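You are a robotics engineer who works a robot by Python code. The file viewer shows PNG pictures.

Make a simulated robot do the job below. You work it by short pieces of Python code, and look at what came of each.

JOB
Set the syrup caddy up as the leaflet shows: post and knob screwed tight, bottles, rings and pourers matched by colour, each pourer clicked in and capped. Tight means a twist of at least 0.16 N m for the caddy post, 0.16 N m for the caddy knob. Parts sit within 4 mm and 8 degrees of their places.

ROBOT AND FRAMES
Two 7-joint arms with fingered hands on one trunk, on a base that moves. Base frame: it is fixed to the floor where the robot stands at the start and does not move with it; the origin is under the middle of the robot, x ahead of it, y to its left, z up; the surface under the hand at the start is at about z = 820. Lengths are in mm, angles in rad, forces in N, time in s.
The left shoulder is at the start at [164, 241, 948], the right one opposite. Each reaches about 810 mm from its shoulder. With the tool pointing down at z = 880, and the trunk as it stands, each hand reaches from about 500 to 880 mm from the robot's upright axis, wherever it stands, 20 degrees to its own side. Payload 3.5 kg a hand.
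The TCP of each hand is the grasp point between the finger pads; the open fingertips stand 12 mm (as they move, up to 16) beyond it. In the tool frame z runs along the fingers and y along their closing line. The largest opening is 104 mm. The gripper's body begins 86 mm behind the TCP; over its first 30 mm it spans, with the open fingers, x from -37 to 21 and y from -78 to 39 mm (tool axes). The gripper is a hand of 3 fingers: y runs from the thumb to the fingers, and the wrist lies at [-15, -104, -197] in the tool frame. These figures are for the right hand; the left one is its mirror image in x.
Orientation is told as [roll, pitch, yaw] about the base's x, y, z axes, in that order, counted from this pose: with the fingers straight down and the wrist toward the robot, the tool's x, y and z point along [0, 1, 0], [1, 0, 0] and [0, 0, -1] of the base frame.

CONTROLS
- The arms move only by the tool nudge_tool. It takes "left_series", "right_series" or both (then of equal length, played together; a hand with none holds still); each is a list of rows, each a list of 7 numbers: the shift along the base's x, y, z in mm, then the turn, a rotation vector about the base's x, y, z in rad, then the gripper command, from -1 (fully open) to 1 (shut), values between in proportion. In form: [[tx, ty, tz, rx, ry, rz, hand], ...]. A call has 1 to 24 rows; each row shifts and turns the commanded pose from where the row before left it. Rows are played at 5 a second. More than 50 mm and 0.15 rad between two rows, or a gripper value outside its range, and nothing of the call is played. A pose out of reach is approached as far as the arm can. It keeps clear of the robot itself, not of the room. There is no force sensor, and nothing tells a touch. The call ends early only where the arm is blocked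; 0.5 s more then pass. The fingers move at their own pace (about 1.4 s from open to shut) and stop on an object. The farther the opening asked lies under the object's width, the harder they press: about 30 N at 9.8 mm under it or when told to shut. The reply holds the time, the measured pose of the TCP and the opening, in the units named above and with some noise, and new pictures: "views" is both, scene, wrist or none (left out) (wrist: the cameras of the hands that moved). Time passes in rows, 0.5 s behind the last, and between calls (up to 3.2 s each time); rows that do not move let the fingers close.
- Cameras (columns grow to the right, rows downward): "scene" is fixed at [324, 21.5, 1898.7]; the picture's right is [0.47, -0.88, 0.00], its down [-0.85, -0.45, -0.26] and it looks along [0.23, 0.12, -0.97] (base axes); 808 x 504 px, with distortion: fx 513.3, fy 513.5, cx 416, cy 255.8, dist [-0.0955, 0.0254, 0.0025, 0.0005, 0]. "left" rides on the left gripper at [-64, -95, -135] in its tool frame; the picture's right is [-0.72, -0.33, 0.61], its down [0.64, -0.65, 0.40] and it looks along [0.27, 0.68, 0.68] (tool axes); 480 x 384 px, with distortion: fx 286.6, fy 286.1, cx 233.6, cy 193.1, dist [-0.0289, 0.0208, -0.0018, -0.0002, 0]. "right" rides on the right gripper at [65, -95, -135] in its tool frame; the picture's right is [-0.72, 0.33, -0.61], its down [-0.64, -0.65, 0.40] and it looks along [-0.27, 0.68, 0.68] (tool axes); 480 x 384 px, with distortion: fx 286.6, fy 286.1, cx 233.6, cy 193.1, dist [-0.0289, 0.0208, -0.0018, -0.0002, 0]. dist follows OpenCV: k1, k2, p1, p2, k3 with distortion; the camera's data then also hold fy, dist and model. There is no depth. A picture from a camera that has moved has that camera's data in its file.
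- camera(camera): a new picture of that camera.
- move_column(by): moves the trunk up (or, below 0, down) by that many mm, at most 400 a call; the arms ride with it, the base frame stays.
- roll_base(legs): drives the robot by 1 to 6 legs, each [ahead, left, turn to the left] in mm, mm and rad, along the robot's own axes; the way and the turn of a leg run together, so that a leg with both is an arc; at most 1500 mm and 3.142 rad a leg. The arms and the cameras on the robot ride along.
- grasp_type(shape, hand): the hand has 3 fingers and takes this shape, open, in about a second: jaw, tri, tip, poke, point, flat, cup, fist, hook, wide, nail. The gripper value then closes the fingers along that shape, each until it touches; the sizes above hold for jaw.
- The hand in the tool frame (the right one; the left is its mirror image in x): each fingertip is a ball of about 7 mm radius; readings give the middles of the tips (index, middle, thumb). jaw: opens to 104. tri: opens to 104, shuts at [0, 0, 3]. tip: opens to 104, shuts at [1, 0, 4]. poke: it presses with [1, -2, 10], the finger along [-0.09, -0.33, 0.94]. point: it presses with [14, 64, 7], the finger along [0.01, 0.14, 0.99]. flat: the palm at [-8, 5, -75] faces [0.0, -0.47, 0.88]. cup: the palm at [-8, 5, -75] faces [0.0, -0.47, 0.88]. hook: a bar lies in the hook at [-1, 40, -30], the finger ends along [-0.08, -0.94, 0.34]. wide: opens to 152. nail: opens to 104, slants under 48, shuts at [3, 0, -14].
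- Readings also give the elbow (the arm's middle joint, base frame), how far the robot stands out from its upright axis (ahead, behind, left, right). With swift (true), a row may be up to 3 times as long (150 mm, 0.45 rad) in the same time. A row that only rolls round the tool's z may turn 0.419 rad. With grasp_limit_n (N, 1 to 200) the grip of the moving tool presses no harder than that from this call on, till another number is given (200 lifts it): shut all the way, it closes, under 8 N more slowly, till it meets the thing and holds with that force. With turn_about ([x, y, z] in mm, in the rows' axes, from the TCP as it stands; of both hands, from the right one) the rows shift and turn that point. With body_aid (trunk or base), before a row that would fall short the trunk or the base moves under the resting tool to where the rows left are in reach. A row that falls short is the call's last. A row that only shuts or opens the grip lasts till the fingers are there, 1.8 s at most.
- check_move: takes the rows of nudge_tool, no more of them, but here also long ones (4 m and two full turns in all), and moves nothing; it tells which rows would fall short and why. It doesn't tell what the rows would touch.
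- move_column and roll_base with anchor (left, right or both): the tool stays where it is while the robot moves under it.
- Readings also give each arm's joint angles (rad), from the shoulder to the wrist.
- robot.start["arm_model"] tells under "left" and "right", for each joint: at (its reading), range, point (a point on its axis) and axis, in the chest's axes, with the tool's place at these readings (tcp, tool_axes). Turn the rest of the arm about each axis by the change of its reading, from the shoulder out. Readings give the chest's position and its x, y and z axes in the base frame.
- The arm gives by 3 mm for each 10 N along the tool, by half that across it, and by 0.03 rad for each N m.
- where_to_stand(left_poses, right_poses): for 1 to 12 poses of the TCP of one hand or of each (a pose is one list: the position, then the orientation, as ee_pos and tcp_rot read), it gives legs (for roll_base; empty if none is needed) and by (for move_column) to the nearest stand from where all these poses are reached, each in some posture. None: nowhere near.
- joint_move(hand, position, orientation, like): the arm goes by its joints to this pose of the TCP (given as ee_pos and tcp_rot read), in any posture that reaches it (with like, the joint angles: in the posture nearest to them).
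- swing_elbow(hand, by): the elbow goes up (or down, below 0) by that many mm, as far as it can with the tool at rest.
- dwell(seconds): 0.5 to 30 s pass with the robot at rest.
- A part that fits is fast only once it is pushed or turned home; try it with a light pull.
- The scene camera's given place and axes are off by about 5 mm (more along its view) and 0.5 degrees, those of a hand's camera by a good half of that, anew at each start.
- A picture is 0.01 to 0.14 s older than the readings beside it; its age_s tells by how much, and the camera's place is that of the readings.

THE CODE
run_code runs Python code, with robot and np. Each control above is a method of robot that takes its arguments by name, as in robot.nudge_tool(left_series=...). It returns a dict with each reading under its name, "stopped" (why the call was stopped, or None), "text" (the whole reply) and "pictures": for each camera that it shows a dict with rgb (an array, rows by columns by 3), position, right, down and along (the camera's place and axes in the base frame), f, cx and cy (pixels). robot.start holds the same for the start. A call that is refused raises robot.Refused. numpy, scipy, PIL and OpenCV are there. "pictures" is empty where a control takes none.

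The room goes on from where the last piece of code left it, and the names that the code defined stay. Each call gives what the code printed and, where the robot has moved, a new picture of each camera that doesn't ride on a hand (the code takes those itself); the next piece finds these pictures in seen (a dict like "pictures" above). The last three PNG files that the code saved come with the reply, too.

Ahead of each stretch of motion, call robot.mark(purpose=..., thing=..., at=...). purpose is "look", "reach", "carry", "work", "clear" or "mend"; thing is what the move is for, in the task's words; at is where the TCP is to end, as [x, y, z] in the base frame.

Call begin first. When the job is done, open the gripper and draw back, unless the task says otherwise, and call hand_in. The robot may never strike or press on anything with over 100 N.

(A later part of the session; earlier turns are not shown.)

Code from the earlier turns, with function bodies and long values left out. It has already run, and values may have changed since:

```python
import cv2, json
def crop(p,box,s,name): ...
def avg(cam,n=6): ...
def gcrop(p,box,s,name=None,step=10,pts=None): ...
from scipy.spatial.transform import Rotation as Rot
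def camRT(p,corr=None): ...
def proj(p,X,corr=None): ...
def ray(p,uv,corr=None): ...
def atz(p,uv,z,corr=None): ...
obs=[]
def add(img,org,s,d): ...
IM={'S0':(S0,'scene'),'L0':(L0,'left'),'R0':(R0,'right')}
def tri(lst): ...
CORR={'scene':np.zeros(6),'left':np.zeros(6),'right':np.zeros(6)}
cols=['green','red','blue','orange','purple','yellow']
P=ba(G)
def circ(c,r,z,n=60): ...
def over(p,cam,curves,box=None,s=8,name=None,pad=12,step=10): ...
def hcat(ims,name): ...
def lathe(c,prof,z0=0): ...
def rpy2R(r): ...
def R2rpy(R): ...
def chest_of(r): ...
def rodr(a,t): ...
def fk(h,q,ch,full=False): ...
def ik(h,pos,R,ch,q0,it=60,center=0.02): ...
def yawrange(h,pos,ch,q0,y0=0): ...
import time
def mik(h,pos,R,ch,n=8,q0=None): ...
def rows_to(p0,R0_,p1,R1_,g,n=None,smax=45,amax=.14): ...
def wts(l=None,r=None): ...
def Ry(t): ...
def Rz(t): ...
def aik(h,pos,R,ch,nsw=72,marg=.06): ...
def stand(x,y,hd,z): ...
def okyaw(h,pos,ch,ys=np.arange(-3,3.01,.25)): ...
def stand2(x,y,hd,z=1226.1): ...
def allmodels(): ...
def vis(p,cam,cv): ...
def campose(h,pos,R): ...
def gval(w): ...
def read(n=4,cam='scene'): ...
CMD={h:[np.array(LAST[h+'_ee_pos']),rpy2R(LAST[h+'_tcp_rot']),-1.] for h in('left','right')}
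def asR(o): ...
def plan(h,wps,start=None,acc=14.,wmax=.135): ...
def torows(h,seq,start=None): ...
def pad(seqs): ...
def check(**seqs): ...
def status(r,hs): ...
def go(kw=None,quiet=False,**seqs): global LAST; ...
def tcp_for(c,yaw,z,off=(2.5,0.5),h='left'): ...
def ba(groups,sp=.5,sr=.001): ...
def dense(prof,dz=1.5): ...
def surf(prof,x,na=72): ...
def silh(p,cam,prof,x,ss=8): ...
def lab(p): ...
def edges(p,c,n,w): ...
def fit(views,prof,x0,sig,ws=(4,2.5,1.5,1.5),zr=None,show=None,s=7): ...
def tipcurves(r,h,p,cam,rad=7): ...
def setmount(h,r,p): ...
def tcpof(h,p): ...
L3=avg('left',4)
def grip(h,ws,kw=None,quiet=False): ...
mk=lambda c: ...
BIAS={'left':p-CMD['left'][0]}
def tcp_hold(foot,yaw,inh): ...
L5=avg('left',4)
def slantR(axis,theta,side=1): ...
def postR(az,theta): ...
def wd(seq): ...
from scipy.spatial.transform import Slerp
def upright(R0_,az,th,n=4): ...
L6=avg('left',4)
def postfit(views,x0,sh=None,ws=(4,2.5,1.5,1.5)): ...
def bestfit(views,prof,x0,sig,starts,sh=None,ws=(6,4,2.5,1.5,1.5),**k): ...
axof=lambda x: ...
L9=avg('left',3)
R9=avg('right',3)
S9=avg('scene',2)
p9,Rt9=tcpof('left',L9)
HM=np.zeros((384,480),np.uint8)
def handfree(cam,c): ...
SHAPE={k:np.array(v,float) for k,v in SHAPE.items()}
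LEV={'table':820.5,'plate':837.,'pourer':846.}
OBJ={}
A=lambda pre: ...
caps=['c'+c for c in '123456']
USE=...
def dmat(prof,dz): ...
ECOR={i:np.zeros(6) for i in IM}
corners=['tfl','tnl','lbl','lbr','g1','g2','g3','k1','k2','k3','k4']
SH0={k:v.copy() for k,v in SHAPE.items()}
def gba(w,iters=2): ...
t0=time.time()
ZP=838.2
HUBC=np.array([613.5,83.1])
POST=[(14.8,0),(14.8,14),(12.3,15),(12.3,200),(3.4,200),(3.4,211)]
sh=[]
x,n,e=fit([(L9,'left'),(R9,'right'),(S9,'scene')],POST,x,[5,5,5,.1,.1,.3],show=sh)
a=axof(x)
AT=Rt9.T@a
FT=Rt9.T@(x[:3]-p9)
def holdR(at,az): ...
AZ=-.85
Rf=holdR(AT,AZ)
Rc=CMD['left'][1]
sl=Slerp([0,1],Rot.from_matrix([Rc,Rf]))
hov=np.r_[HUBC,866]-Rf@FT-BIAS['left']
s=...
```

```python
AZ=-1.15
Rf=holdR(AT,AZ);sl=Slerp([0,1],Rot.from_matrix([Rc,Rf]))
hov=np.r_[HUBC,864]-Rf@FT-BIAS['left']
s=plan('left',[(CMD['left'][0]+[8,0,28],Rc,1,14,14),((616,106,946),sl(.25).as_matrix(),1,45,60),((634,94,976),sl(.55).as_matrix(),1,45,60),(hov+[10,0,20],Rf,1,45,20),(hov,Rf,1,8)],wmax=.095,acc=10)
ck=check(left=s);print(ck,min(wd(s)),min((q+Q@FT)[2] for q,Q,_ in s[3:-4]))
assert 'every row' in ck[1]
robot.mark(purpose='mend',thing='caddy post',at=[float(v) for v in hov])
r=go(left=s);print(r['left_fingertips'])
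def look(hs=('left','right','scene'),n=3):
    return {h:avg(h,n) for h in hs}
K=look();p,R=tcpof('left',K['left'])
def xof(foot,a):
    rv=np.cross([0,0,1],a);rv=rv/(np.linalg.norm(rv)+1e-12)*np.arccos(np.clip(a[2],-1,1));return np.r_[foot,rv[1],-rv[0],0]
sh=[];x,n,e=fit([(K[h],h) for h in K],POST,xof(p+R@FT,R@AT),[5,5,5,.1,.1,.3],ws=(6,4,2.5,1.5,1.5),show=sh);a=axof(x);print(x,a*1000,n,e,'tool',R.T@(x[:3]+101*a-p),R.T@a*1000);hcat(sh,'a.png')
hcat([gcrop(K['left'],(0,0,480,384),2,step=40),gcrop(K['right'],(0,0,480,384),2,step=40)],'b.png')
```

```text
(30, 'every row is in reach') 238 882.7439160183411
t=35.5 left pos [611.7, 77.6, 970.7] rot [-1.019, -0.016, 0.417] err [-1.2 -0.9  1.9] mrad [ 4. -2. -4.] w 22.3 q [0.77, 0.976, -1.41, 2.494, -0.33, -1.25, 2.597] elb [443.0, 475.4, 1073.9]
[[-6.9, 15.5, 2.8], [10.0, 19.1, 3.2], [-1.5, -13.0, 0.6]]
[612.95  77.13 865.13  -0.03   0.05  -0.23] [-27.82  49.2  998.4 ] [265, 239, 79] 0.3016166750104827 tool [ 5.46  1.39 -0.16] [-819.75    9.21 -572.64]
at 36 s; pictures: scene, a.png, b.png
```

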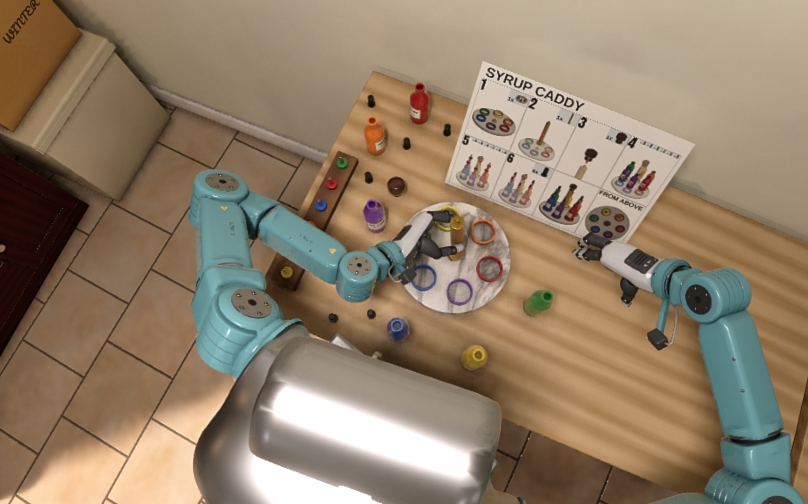

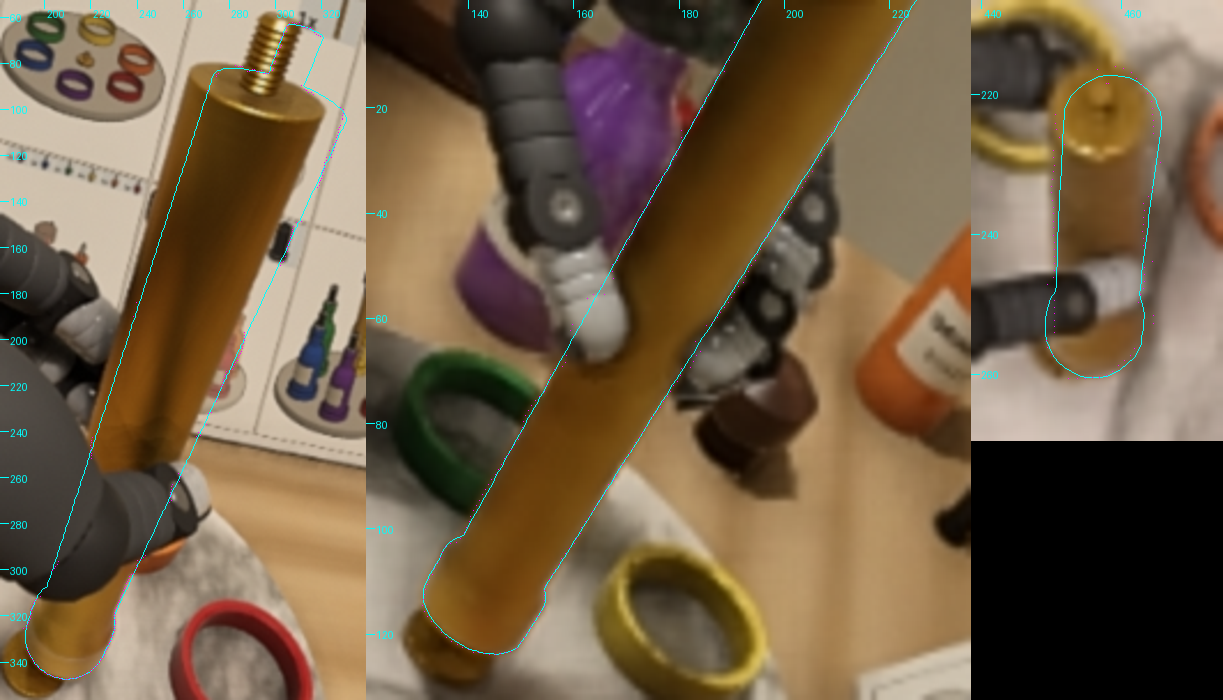

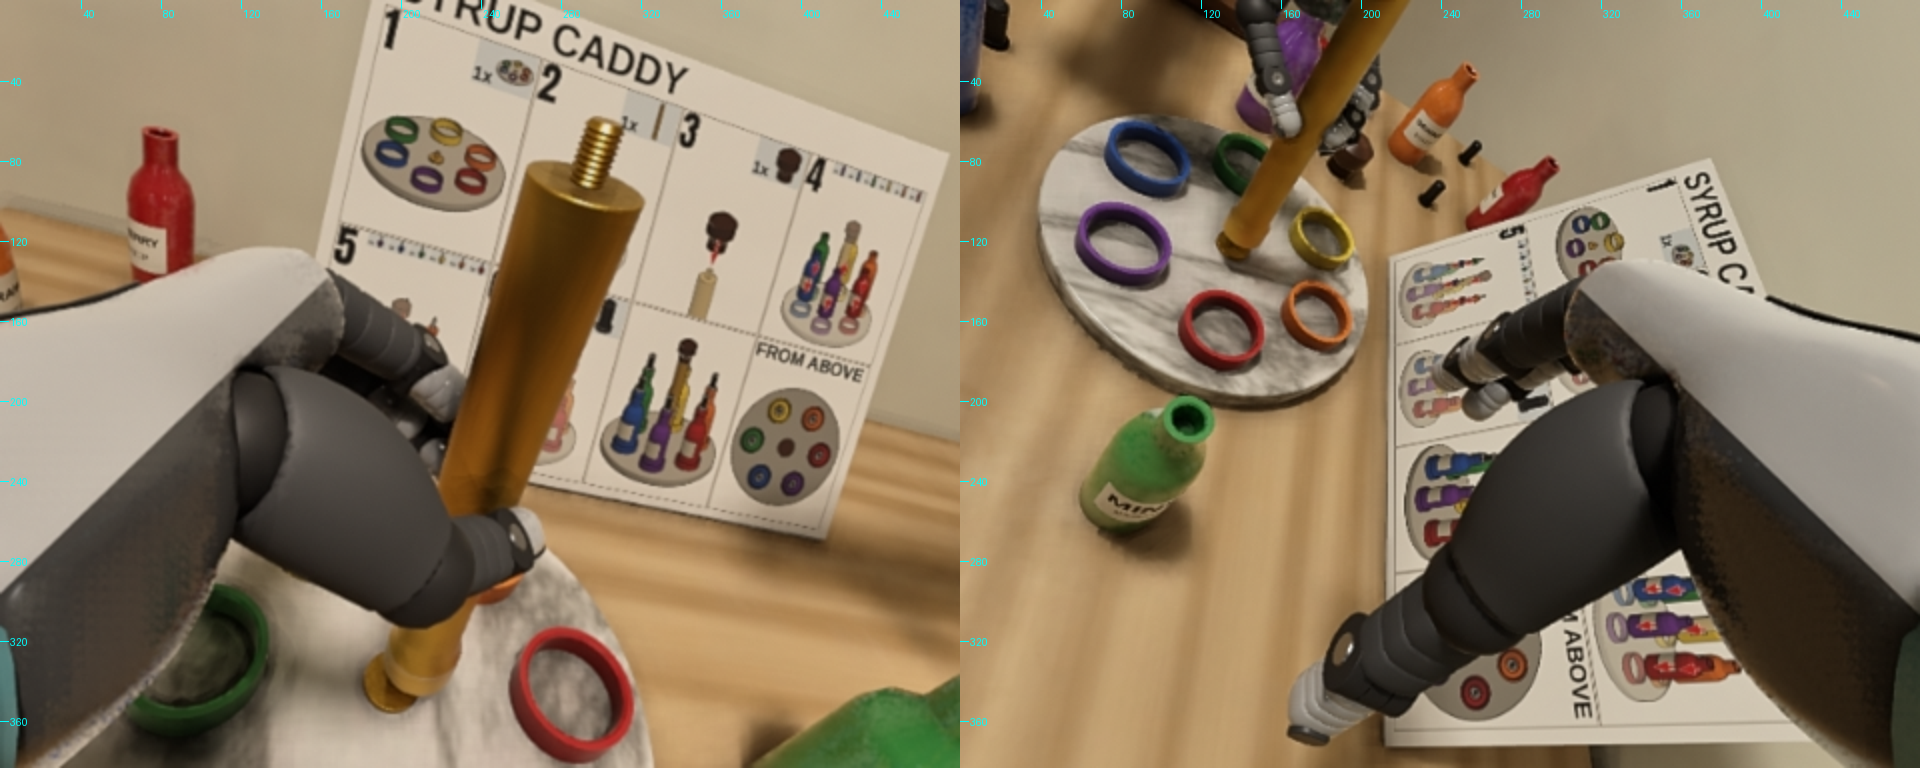

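```python
def inhand(K,at0,mid0,ds=(0,.03,.06,.09,-.03),sh=None):
    p,R=tcpof('left',K['left']);st=[];x0=None
    for d in ds:
        at=Ry(-d)@at0;xx=xof(p+R@(mid0-101*at),R@at)
        if x0 is None:x0=xx
        st.append(xx-x0)
    x,n,e=bestfit([(K[h],h) for h in K],POST,x0,[5,5,5,.1,.1,.3],st,sh,ws=(5,3,2,1.5));a=axof(x)
    print('foot',x[:3],'axis',a*1000,n,round(e,2),'tool',R.T@(x[:3]+101*a-p),R.T@a*1000);return x,a,p,R
sh=[];x,a,p,R=inhand(K,R.T@a,np.array([5.4,2.5,-.3]),sh=sh);hcat(sh,'a.png')
cv=lathe(HUBC,[(12.7,ZP),(12.7,ZP+3),(3.4,ZP+3),(3.4,ZP+14)])
hcat([over(K['left'],'left',cv,s=12,pad=16),over(K['right'],'right',cv,s=14,pad=16)],'b.png')
```

```text
foot [613.09  76.99 865.09] axis [-25.13  69.56 997.26] [517, 241, 95] 0.19 tool [ 6.44  2.54 -1.42] [-809.44   19.9  -586.87]
at 36 s; pictures: a.png, b.png
```

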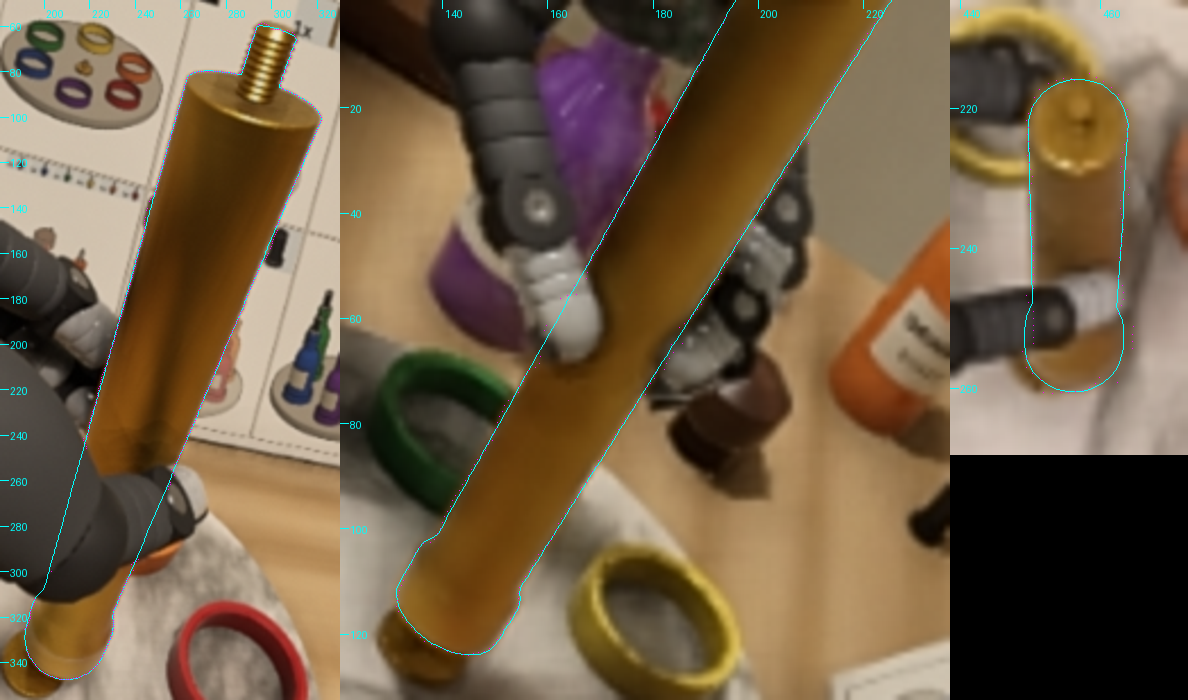

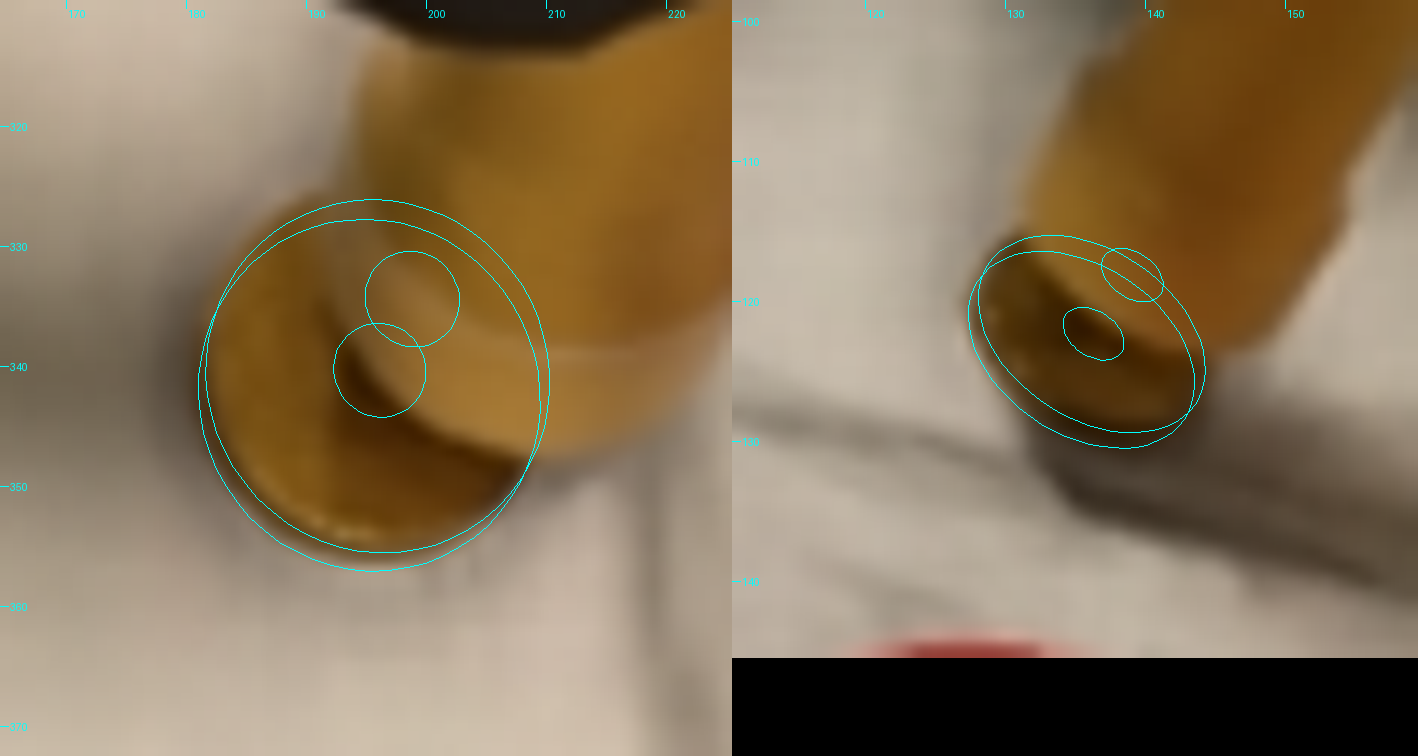

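```python
def align_move(h,foot,a,p,R,target,yaw=0.):
    """new commanded pose so that the held axis is vertical and its point `foot` is at target"""
    dR=Rz(yaw)@Rot.align_vectors([[0,0,1]],[a])[0].as_matrix()
    pn=np.array(target,float)+dR@(p-foot);return CMD[h][0]+(pn-p),dR@CMD[h][1]
q,Q=align_move('left',x[:3],a,p,R,np.r_[HUBC,856.5],-.08)
s=plan('left',[(q,Q,1,9)],acc=6);print(check(left=s),wd(s))
r=go(left=s);print(r['left_fingertips'])
K=look();sh=[];x,a,p,R=inhand(K,R.T@a,np.array([6.4,2.5,-1.4]),ds=(0,.03),sh=sh);hcat(sh,'a.png')
```

```text
(6, 'every row is in reach') [244, 245, 247, 248, 249, 250]
t=37.2 left pos [614.3, 77.8, 963.1] rot [-0.951, -0.012, 0.34] err [-1.2  0.4  3. ] mrad [-5.  5.  0.] w 5.9 q [0.824, 1.0, -1.41, 2.471, -0.213, -1.171, 2.512] elb [447.1, 479.0, 1084.0]
[[-7.9, 2.8, 0.6], [10.9, 4.3, -0.7], [-0.5, 5.7, -4.6]]
foot [613.46  75.58 853.65] axis [ 28.44  47.81 998.45] [271, 103, 91] 0.52 tool [7.91 2.77 3.05] [-788.9    56.22 -611.95]
at 37 s; pictures: scene, a.png
```

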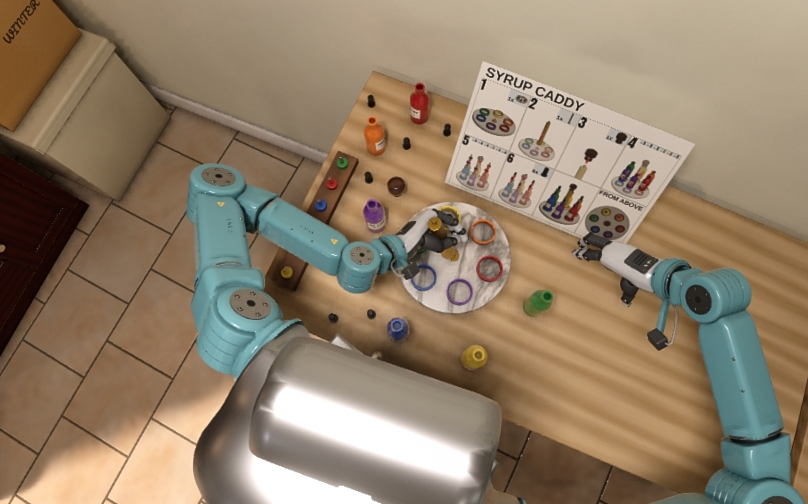

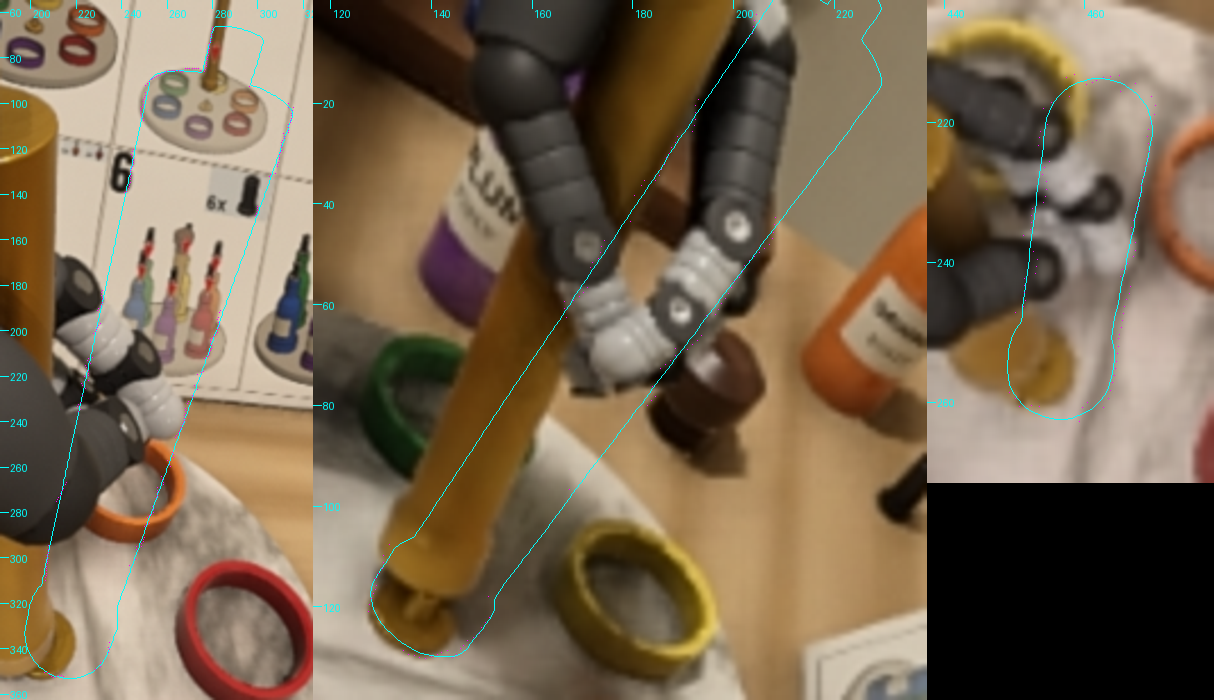

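```python
hcat([gcrop(K['left'],(40,20,320,384),3,step=20),gcrop(K['right'],(100,0,240,150),6.5,step=20)],'a.png')
gcrop(K['scene'],(390,190,500,300),9,'b.png')
```

```text
at 37 s; pictures: a.png, b.png
```

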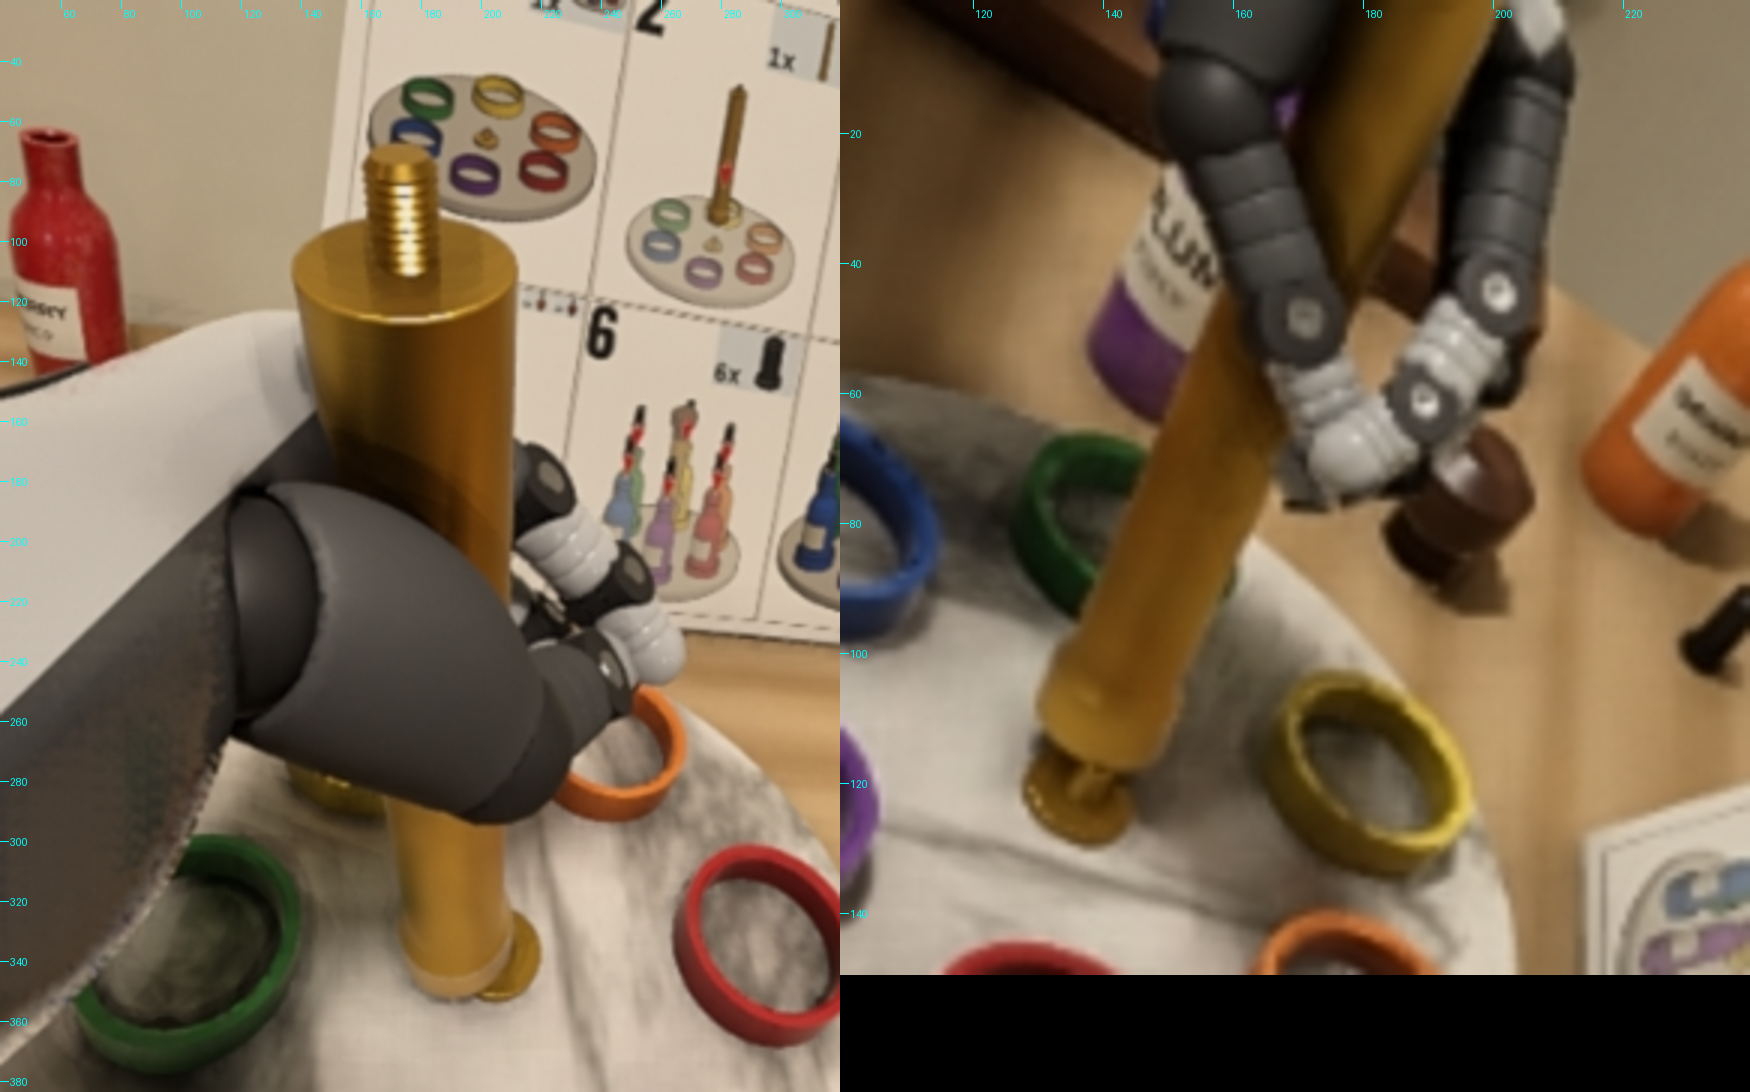

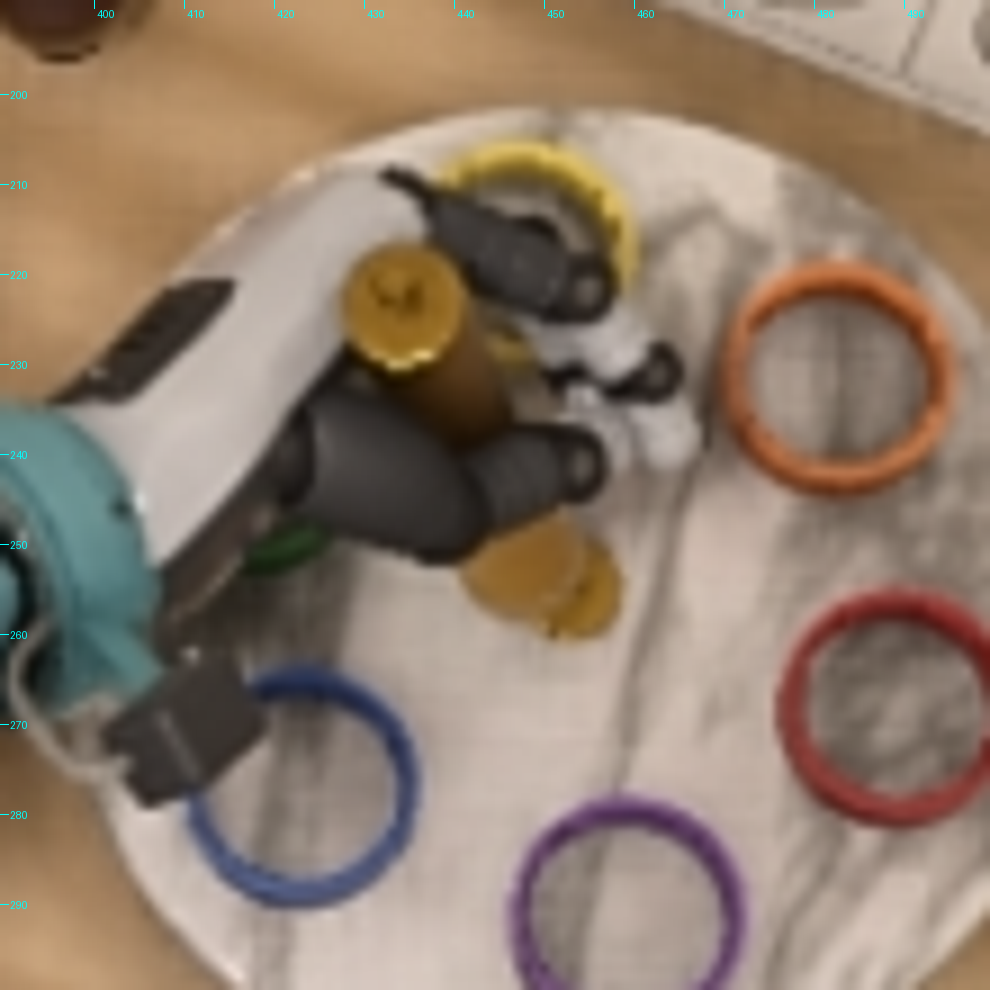

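```python
top=tri([(K['left'],(40+405/3-.5,20+268/3-.5),CORR['left']),(K['scene'],(390+405/9-.5,190+306/9-.5),CORR['scene'])])
ft=tri([(K['left'],(40+455/3-.5,20+950/3-.5),CORR['left']),(K['right'],(100+(1103-840)/6.5-.5,725/6.5-.5),CORR['right'])]);print(top,ft)
a=(top-ft)/np.linalg.norm(top-ft)
sh=[];x,n,e=fit([(K[h],h) for h in K],POST,xof(top-200*a,a),[5,5,5,.1,.1,.3],ws=(5,3,2,1.5,1.5),show=sh);a=axof(x);p,R=tcpof('left',K['left']);hcat(sh,'a.png')
print('foot',x[:3],'axis',a*1000,'top',x[:3]+200*a,n,e);print('true-cmd',p-CMD['left'][0],Rot.from_matrix(R@CMD['left'][1].T).as_rotvec()*1000)
for l in range(60,201,20):print(l,R.T@(x[:3]+l*a-p))
print(R,p)
```

```text
[ 592.58  125.93 1049.73] [610.54  96.44 852.35]
foot [610.12  95.7  853.41] axis [-87.57 150.87 984.67] top [ 592.6   125.87 1050.34] [421, 213, 76] 0.24030112048797614
true-cmd [-1.15  0.05  2.52] [-0.08  4.65  2.62]
60 [57.61 -0.43  5.84]
80 [43.63 -0.81 -8.46]
100 [ 29.65  -1.18 -22.75]
120 [ 15.67  -1.55 -37.05]
140 [  1.69  -1.92 -51.35]
160 [-12.29  -2.3  -65.64]
180 [-26.27  -2.67 -79.94]
200 [-40.25  -3.04 -94.24]
[[-0.19  0.94  0.28]
 [ 0.55  0.34 -0.76]
 [-0.81  0.01 -0.58]] [614.35  77.42 962.65]
at 37 s; pictures: a.png
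```

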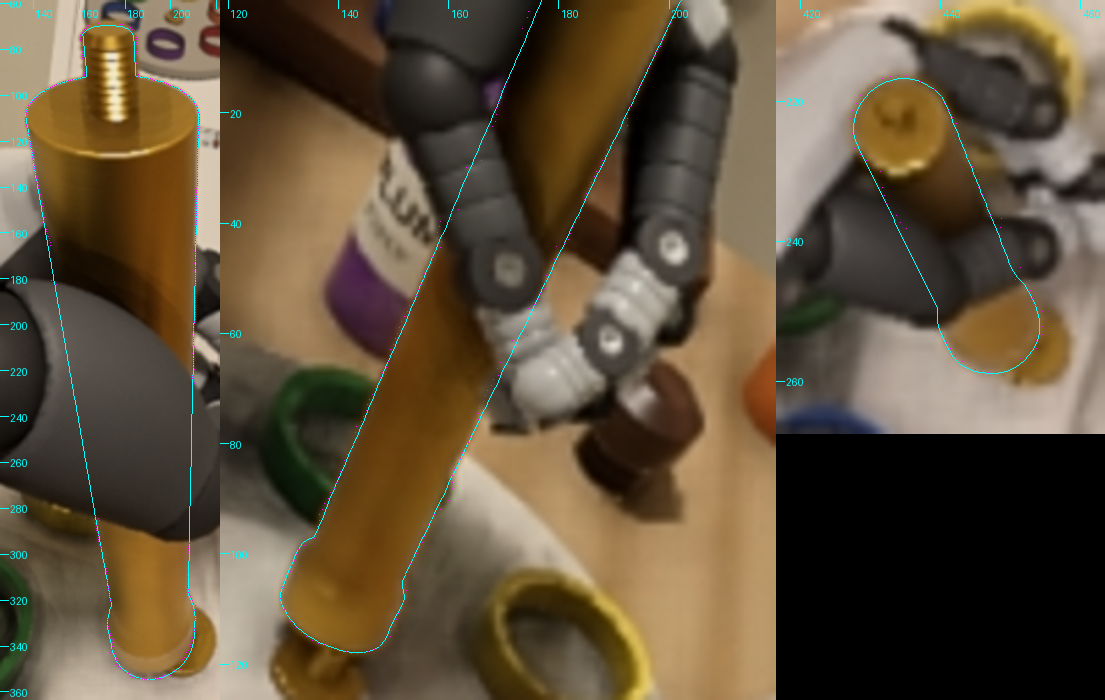

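```python
robot.mark(purpose='mend',thing='caddy post',at=[630,51,912])
XP=x.copy();c0=CMD['left'][0].copy();Rc=CMD['left'][1]
s=plan('left',[(c0+[8,-13.5,-25],Rc,1,5)],acc=3)
s2=plan('left',[(c0+[16,-27,-50],Rc,1,5)],start=s[-1],acc=3)
sr=plan('right',[((625,20,1100),1.2,0),((610,96,1090),1.2,0),((610,96,1032),1.2,0)])
n=len(s+s2)
print(robot.check_move(left_series=torows('left',[s[-1],s2[-1],s2[-1],s2[-1],s2[-1]]),right_series=torows('right',[CMD['right'],CMD['right'],((625,20,1100)*np.ones(3),asR(1.2),0),((610,96,1090)*np.ones(3),asR(1.2),0),((610,96,1032)*np.ones(3),asR(1.2),0)]))['text'])
r=go(left=s);print(r['left_fingertips'])
def postlook(x0,sh=None,hs=('left','right','scene'),ws=(6,4,2.5,1.5,1.5),starts=None):
    K=look(hs);V=[(K[h],h) for h in K]
    x,n,e=bestfit(V,POST,x0,[5,5,5,.1,.1,.3],starts or [np.zeros(6)],sh,ws=ws);a=axof(x)
    print('foot',x[:3],'axis',a*1000,'top',x[:3]+200*a,n,round(e,2));return K,x,a
x0=XP.copy();x0[3:5]*=.55
sh=[];K,x,a=postlook(x0,sh,starts=[np.r_[0,0,0,d,e_,0] for d in(-.02,0,.02) for e_ in(-.02,0,.02)]);hcat(sh,'a.png')
```

```text
every row is in reach
left fingertips at the last pose, as now bent (base frame): [[635.0, 45.0, 917.0], [634.0, 57.0, 902.0], [635.0, 55.0, 914.0]]
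right fingertips at the last pose, as now bent (base frame): [[624.0, 152.0, 1029.0], [641.0, 147.0, 1028.0], [588.0, 41.0, 1030.0]]
t=39.0 left pos [623.3, 62.9, 936.3] rot [-0.949, -0.013, 0.341] err [-0.2 -1.   1.2] mrad [-2.  4.  1.] w 2.0 q [0.787, 0.927, -1.419, 2.368, -0.265, -1.14, 2.522] elb [446.8, 467.7, 1067.8]
[[-7.6, 3.2, 2.0], [10.0, 4.6, 2.5], [0.4, 6.2, -3.1]]
foot [610.3   94.84 853.93] axis [-41.88  79.45 995.96] top [ 601.92  110.73 1053.12] [535, 222, 75] 0.19
at 39 s; pictures: scene, a.png
```

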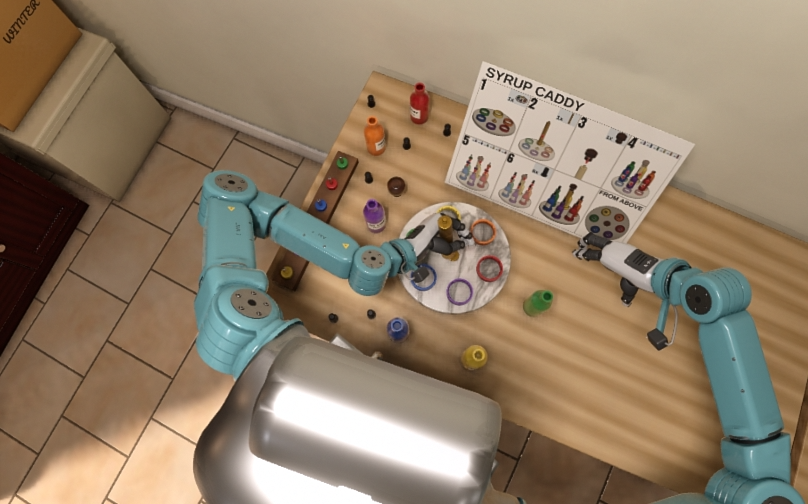

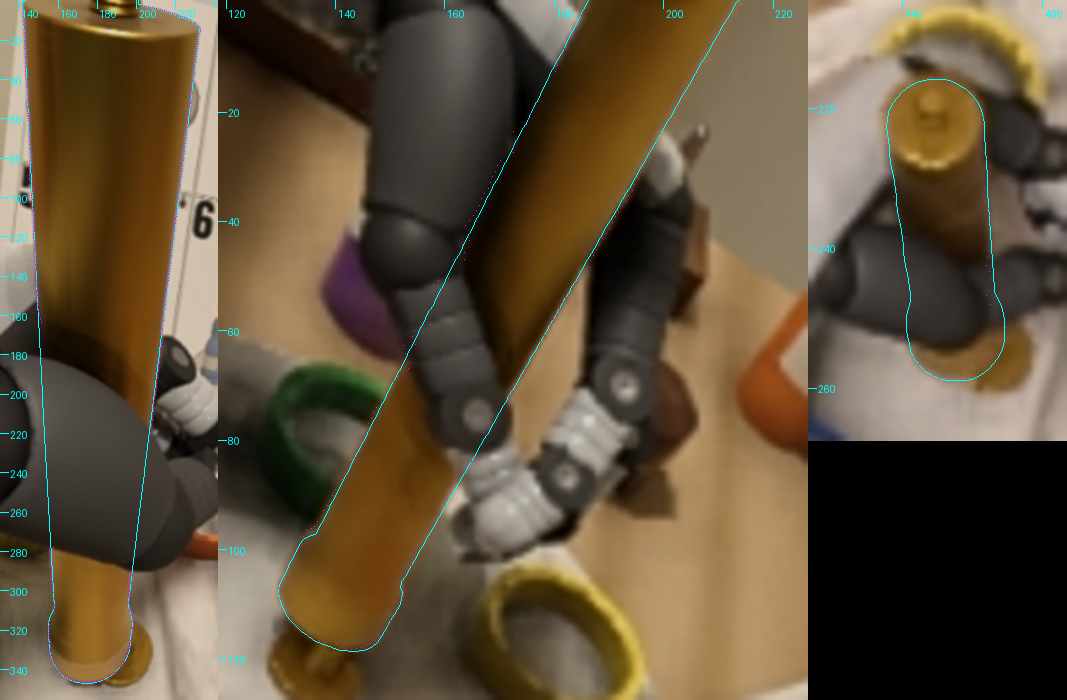

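```python
XP=x.copy()
r=go(left=plan('left',[(CMD['left'][0]+[5.8,-11,-25],Rc,1,5)],acc=3));print(r['left_fingertips'])
x0=XP.copy();x0[3:5]*=.05
sh=[];K,x,a=postlook(x0,sh,starts=[np.r_[0,0,0,d,e_,0] for d in(-.015,0,.015) for e_ in(-.015,0,.015)]);hcat(sh,'a.png')
hcat([gcrop(K['left'],(0,0,480,384),2,step=40),gcrop(K['right'],(0,0,480,384),2,step=40)],'b.png')
```

```text
t=41.1 left pos [628.1, 50.4, 912.6] rot [-0.949, -0.012, 0.34] err [-1.2 -2.5  2.5] mrad [-3.  5.  0.] w 0.0 q [0.77, 0.867, -1.447, 2.271, -0.319, -1.107, 2.553] elb [450.0, 453.7, 1052.3]
[[-6.4, 0.9, 2.1], [13.8, 3.1, 2.8], [2.5, 7.2, -2.4]]
foot [609.6   96.61 854.36] axis [ 26.26  -6.5  999.63] top [ 614.85   95.31 1054.29] [511, 229, 85] 0.22
at 41 s; pictures: scene, a.png, b.png
```

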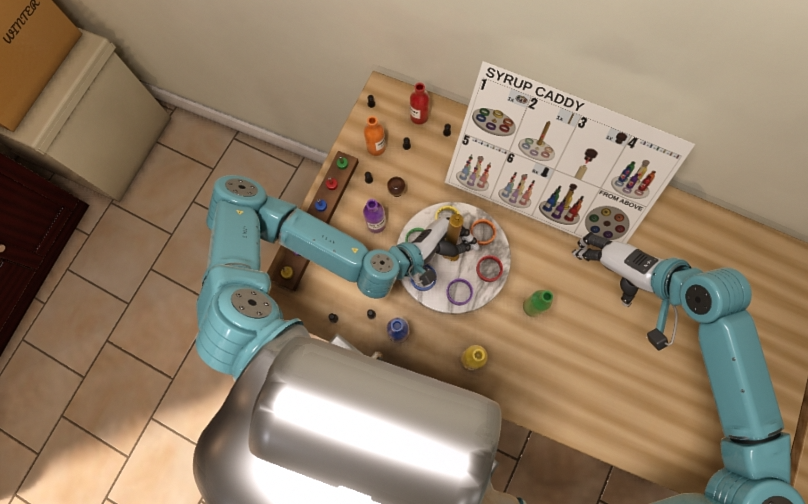

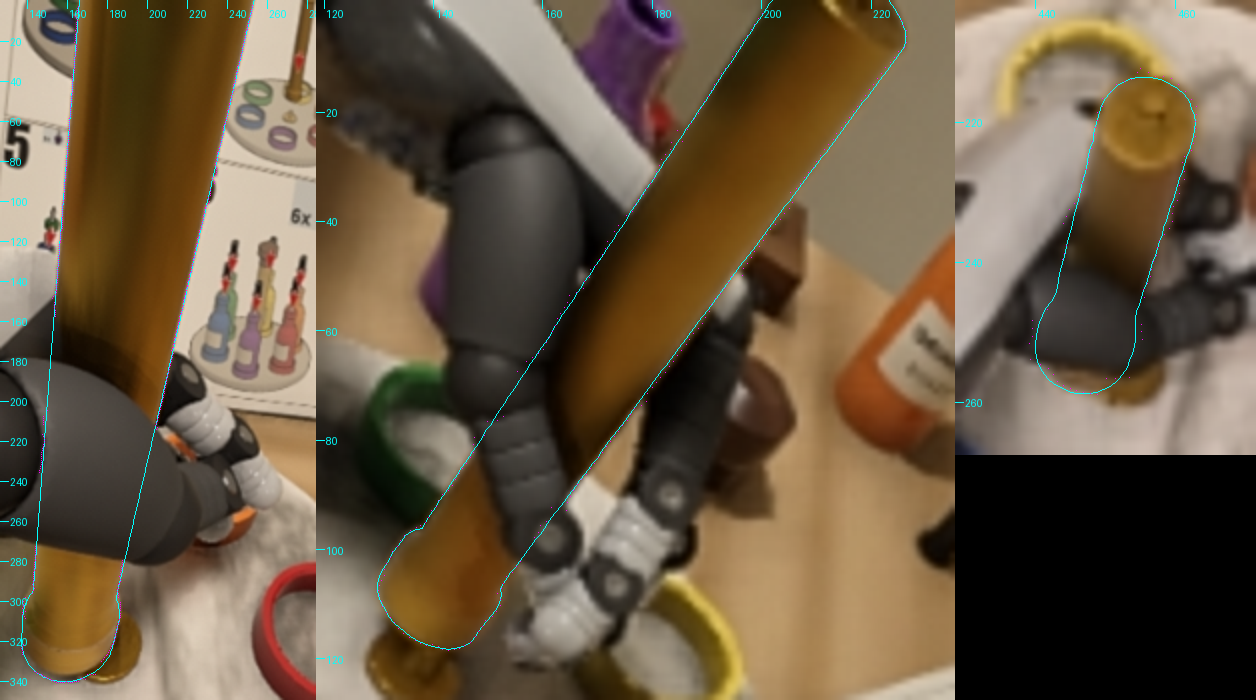

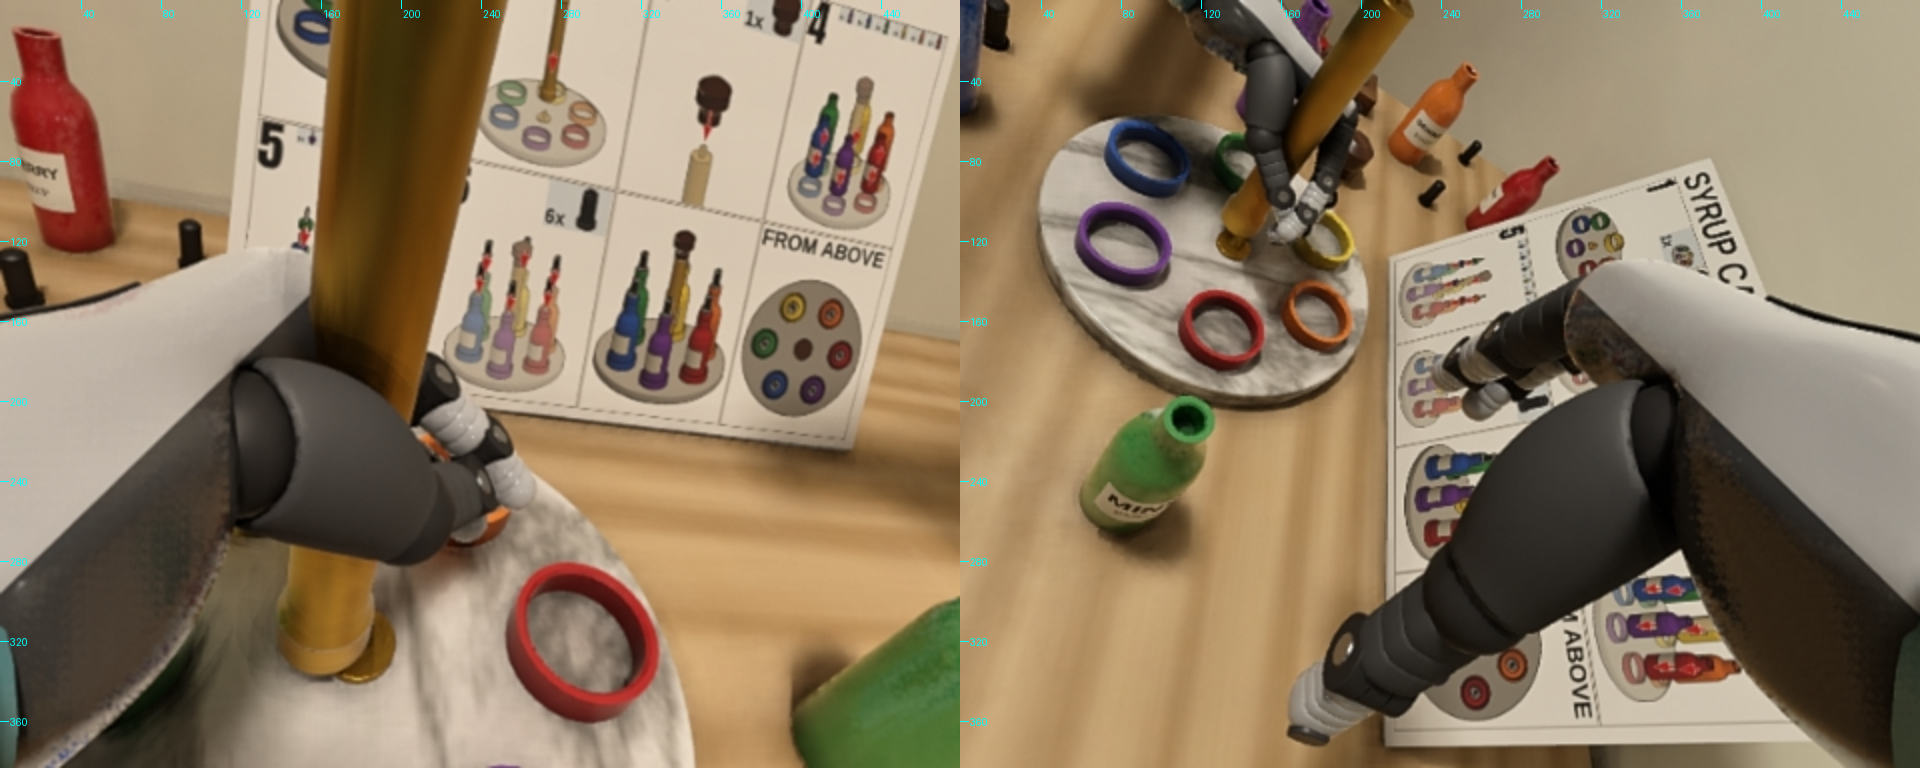

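```python
XP=x.copy();ptop=x[:3]+176*a
pr,Rr=tcpof('right',K['right']);BIAS['right']=pr-CMD['right'][0];print(BIAS['right'],ptop)
YR=1.3
tg=tcp_for(ptop,YR,ptop[2],off=(2.2,1.5),h='right')-BIAS['right']
robot.mark(purpose='mend',thing='caddy post',at=[float(v) for v in tg])
s=plan('right',[((635,-40,1098),1.25,gval(70),35,60),(tg+[0,0,62],YR,gval(54),30)])
s2=plan('right',[(tg,YR,0),(tg,0.,0),(tg,-.8,0)],start=s[-1])
print(check(right=s+s2[:6]));
r=go(right=s)
sh=[];K,x,a=postlook(XP,sh,ws=(4,2.5,1.5,1.5));hcat(sh,'a.png')
pr,Rr=tcpof('right',K['right']);print(pr-CMD['right'][0],'post in tool',Rr.T@(x[:3]+176*a-pr),r['right_fingertips'])
gcrop(K['right'],(0,0,480,384),3,'b.png',step=40)
```

```text
[-0.97  0.81 -0.08] [ 614.22   95.46 1030.29]
(17, 'every row is in reach')
t=43.8 right pos [611.4, 93.9, 1092.1] rot [-0.003, 0.0, 1.299] err [-1.3  0.1 -0.3] mrad [-1. -3. -1.] w 52.9 q [1.792, 0.133, -1.477, 1.595, 1.672, -1.031, 0.01] elb [497.2, -270.5, 1254.8]
foot [612.47  96.68 848.16] axis [ 37.9   -2.96 999.28] top [ 620.05   96.09 1048.01] [520, 223, 90] 0.2
[-1.48 -1.22 -0.6 ] post in tool [-6.42  5.51 67.78] [[5.7, 32.6, 3.3], [-11.9, 34.5, 4.0], [0.5, -34.2, 2.6]]
at 44 s; pictures: scene, a.png, b.png
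```

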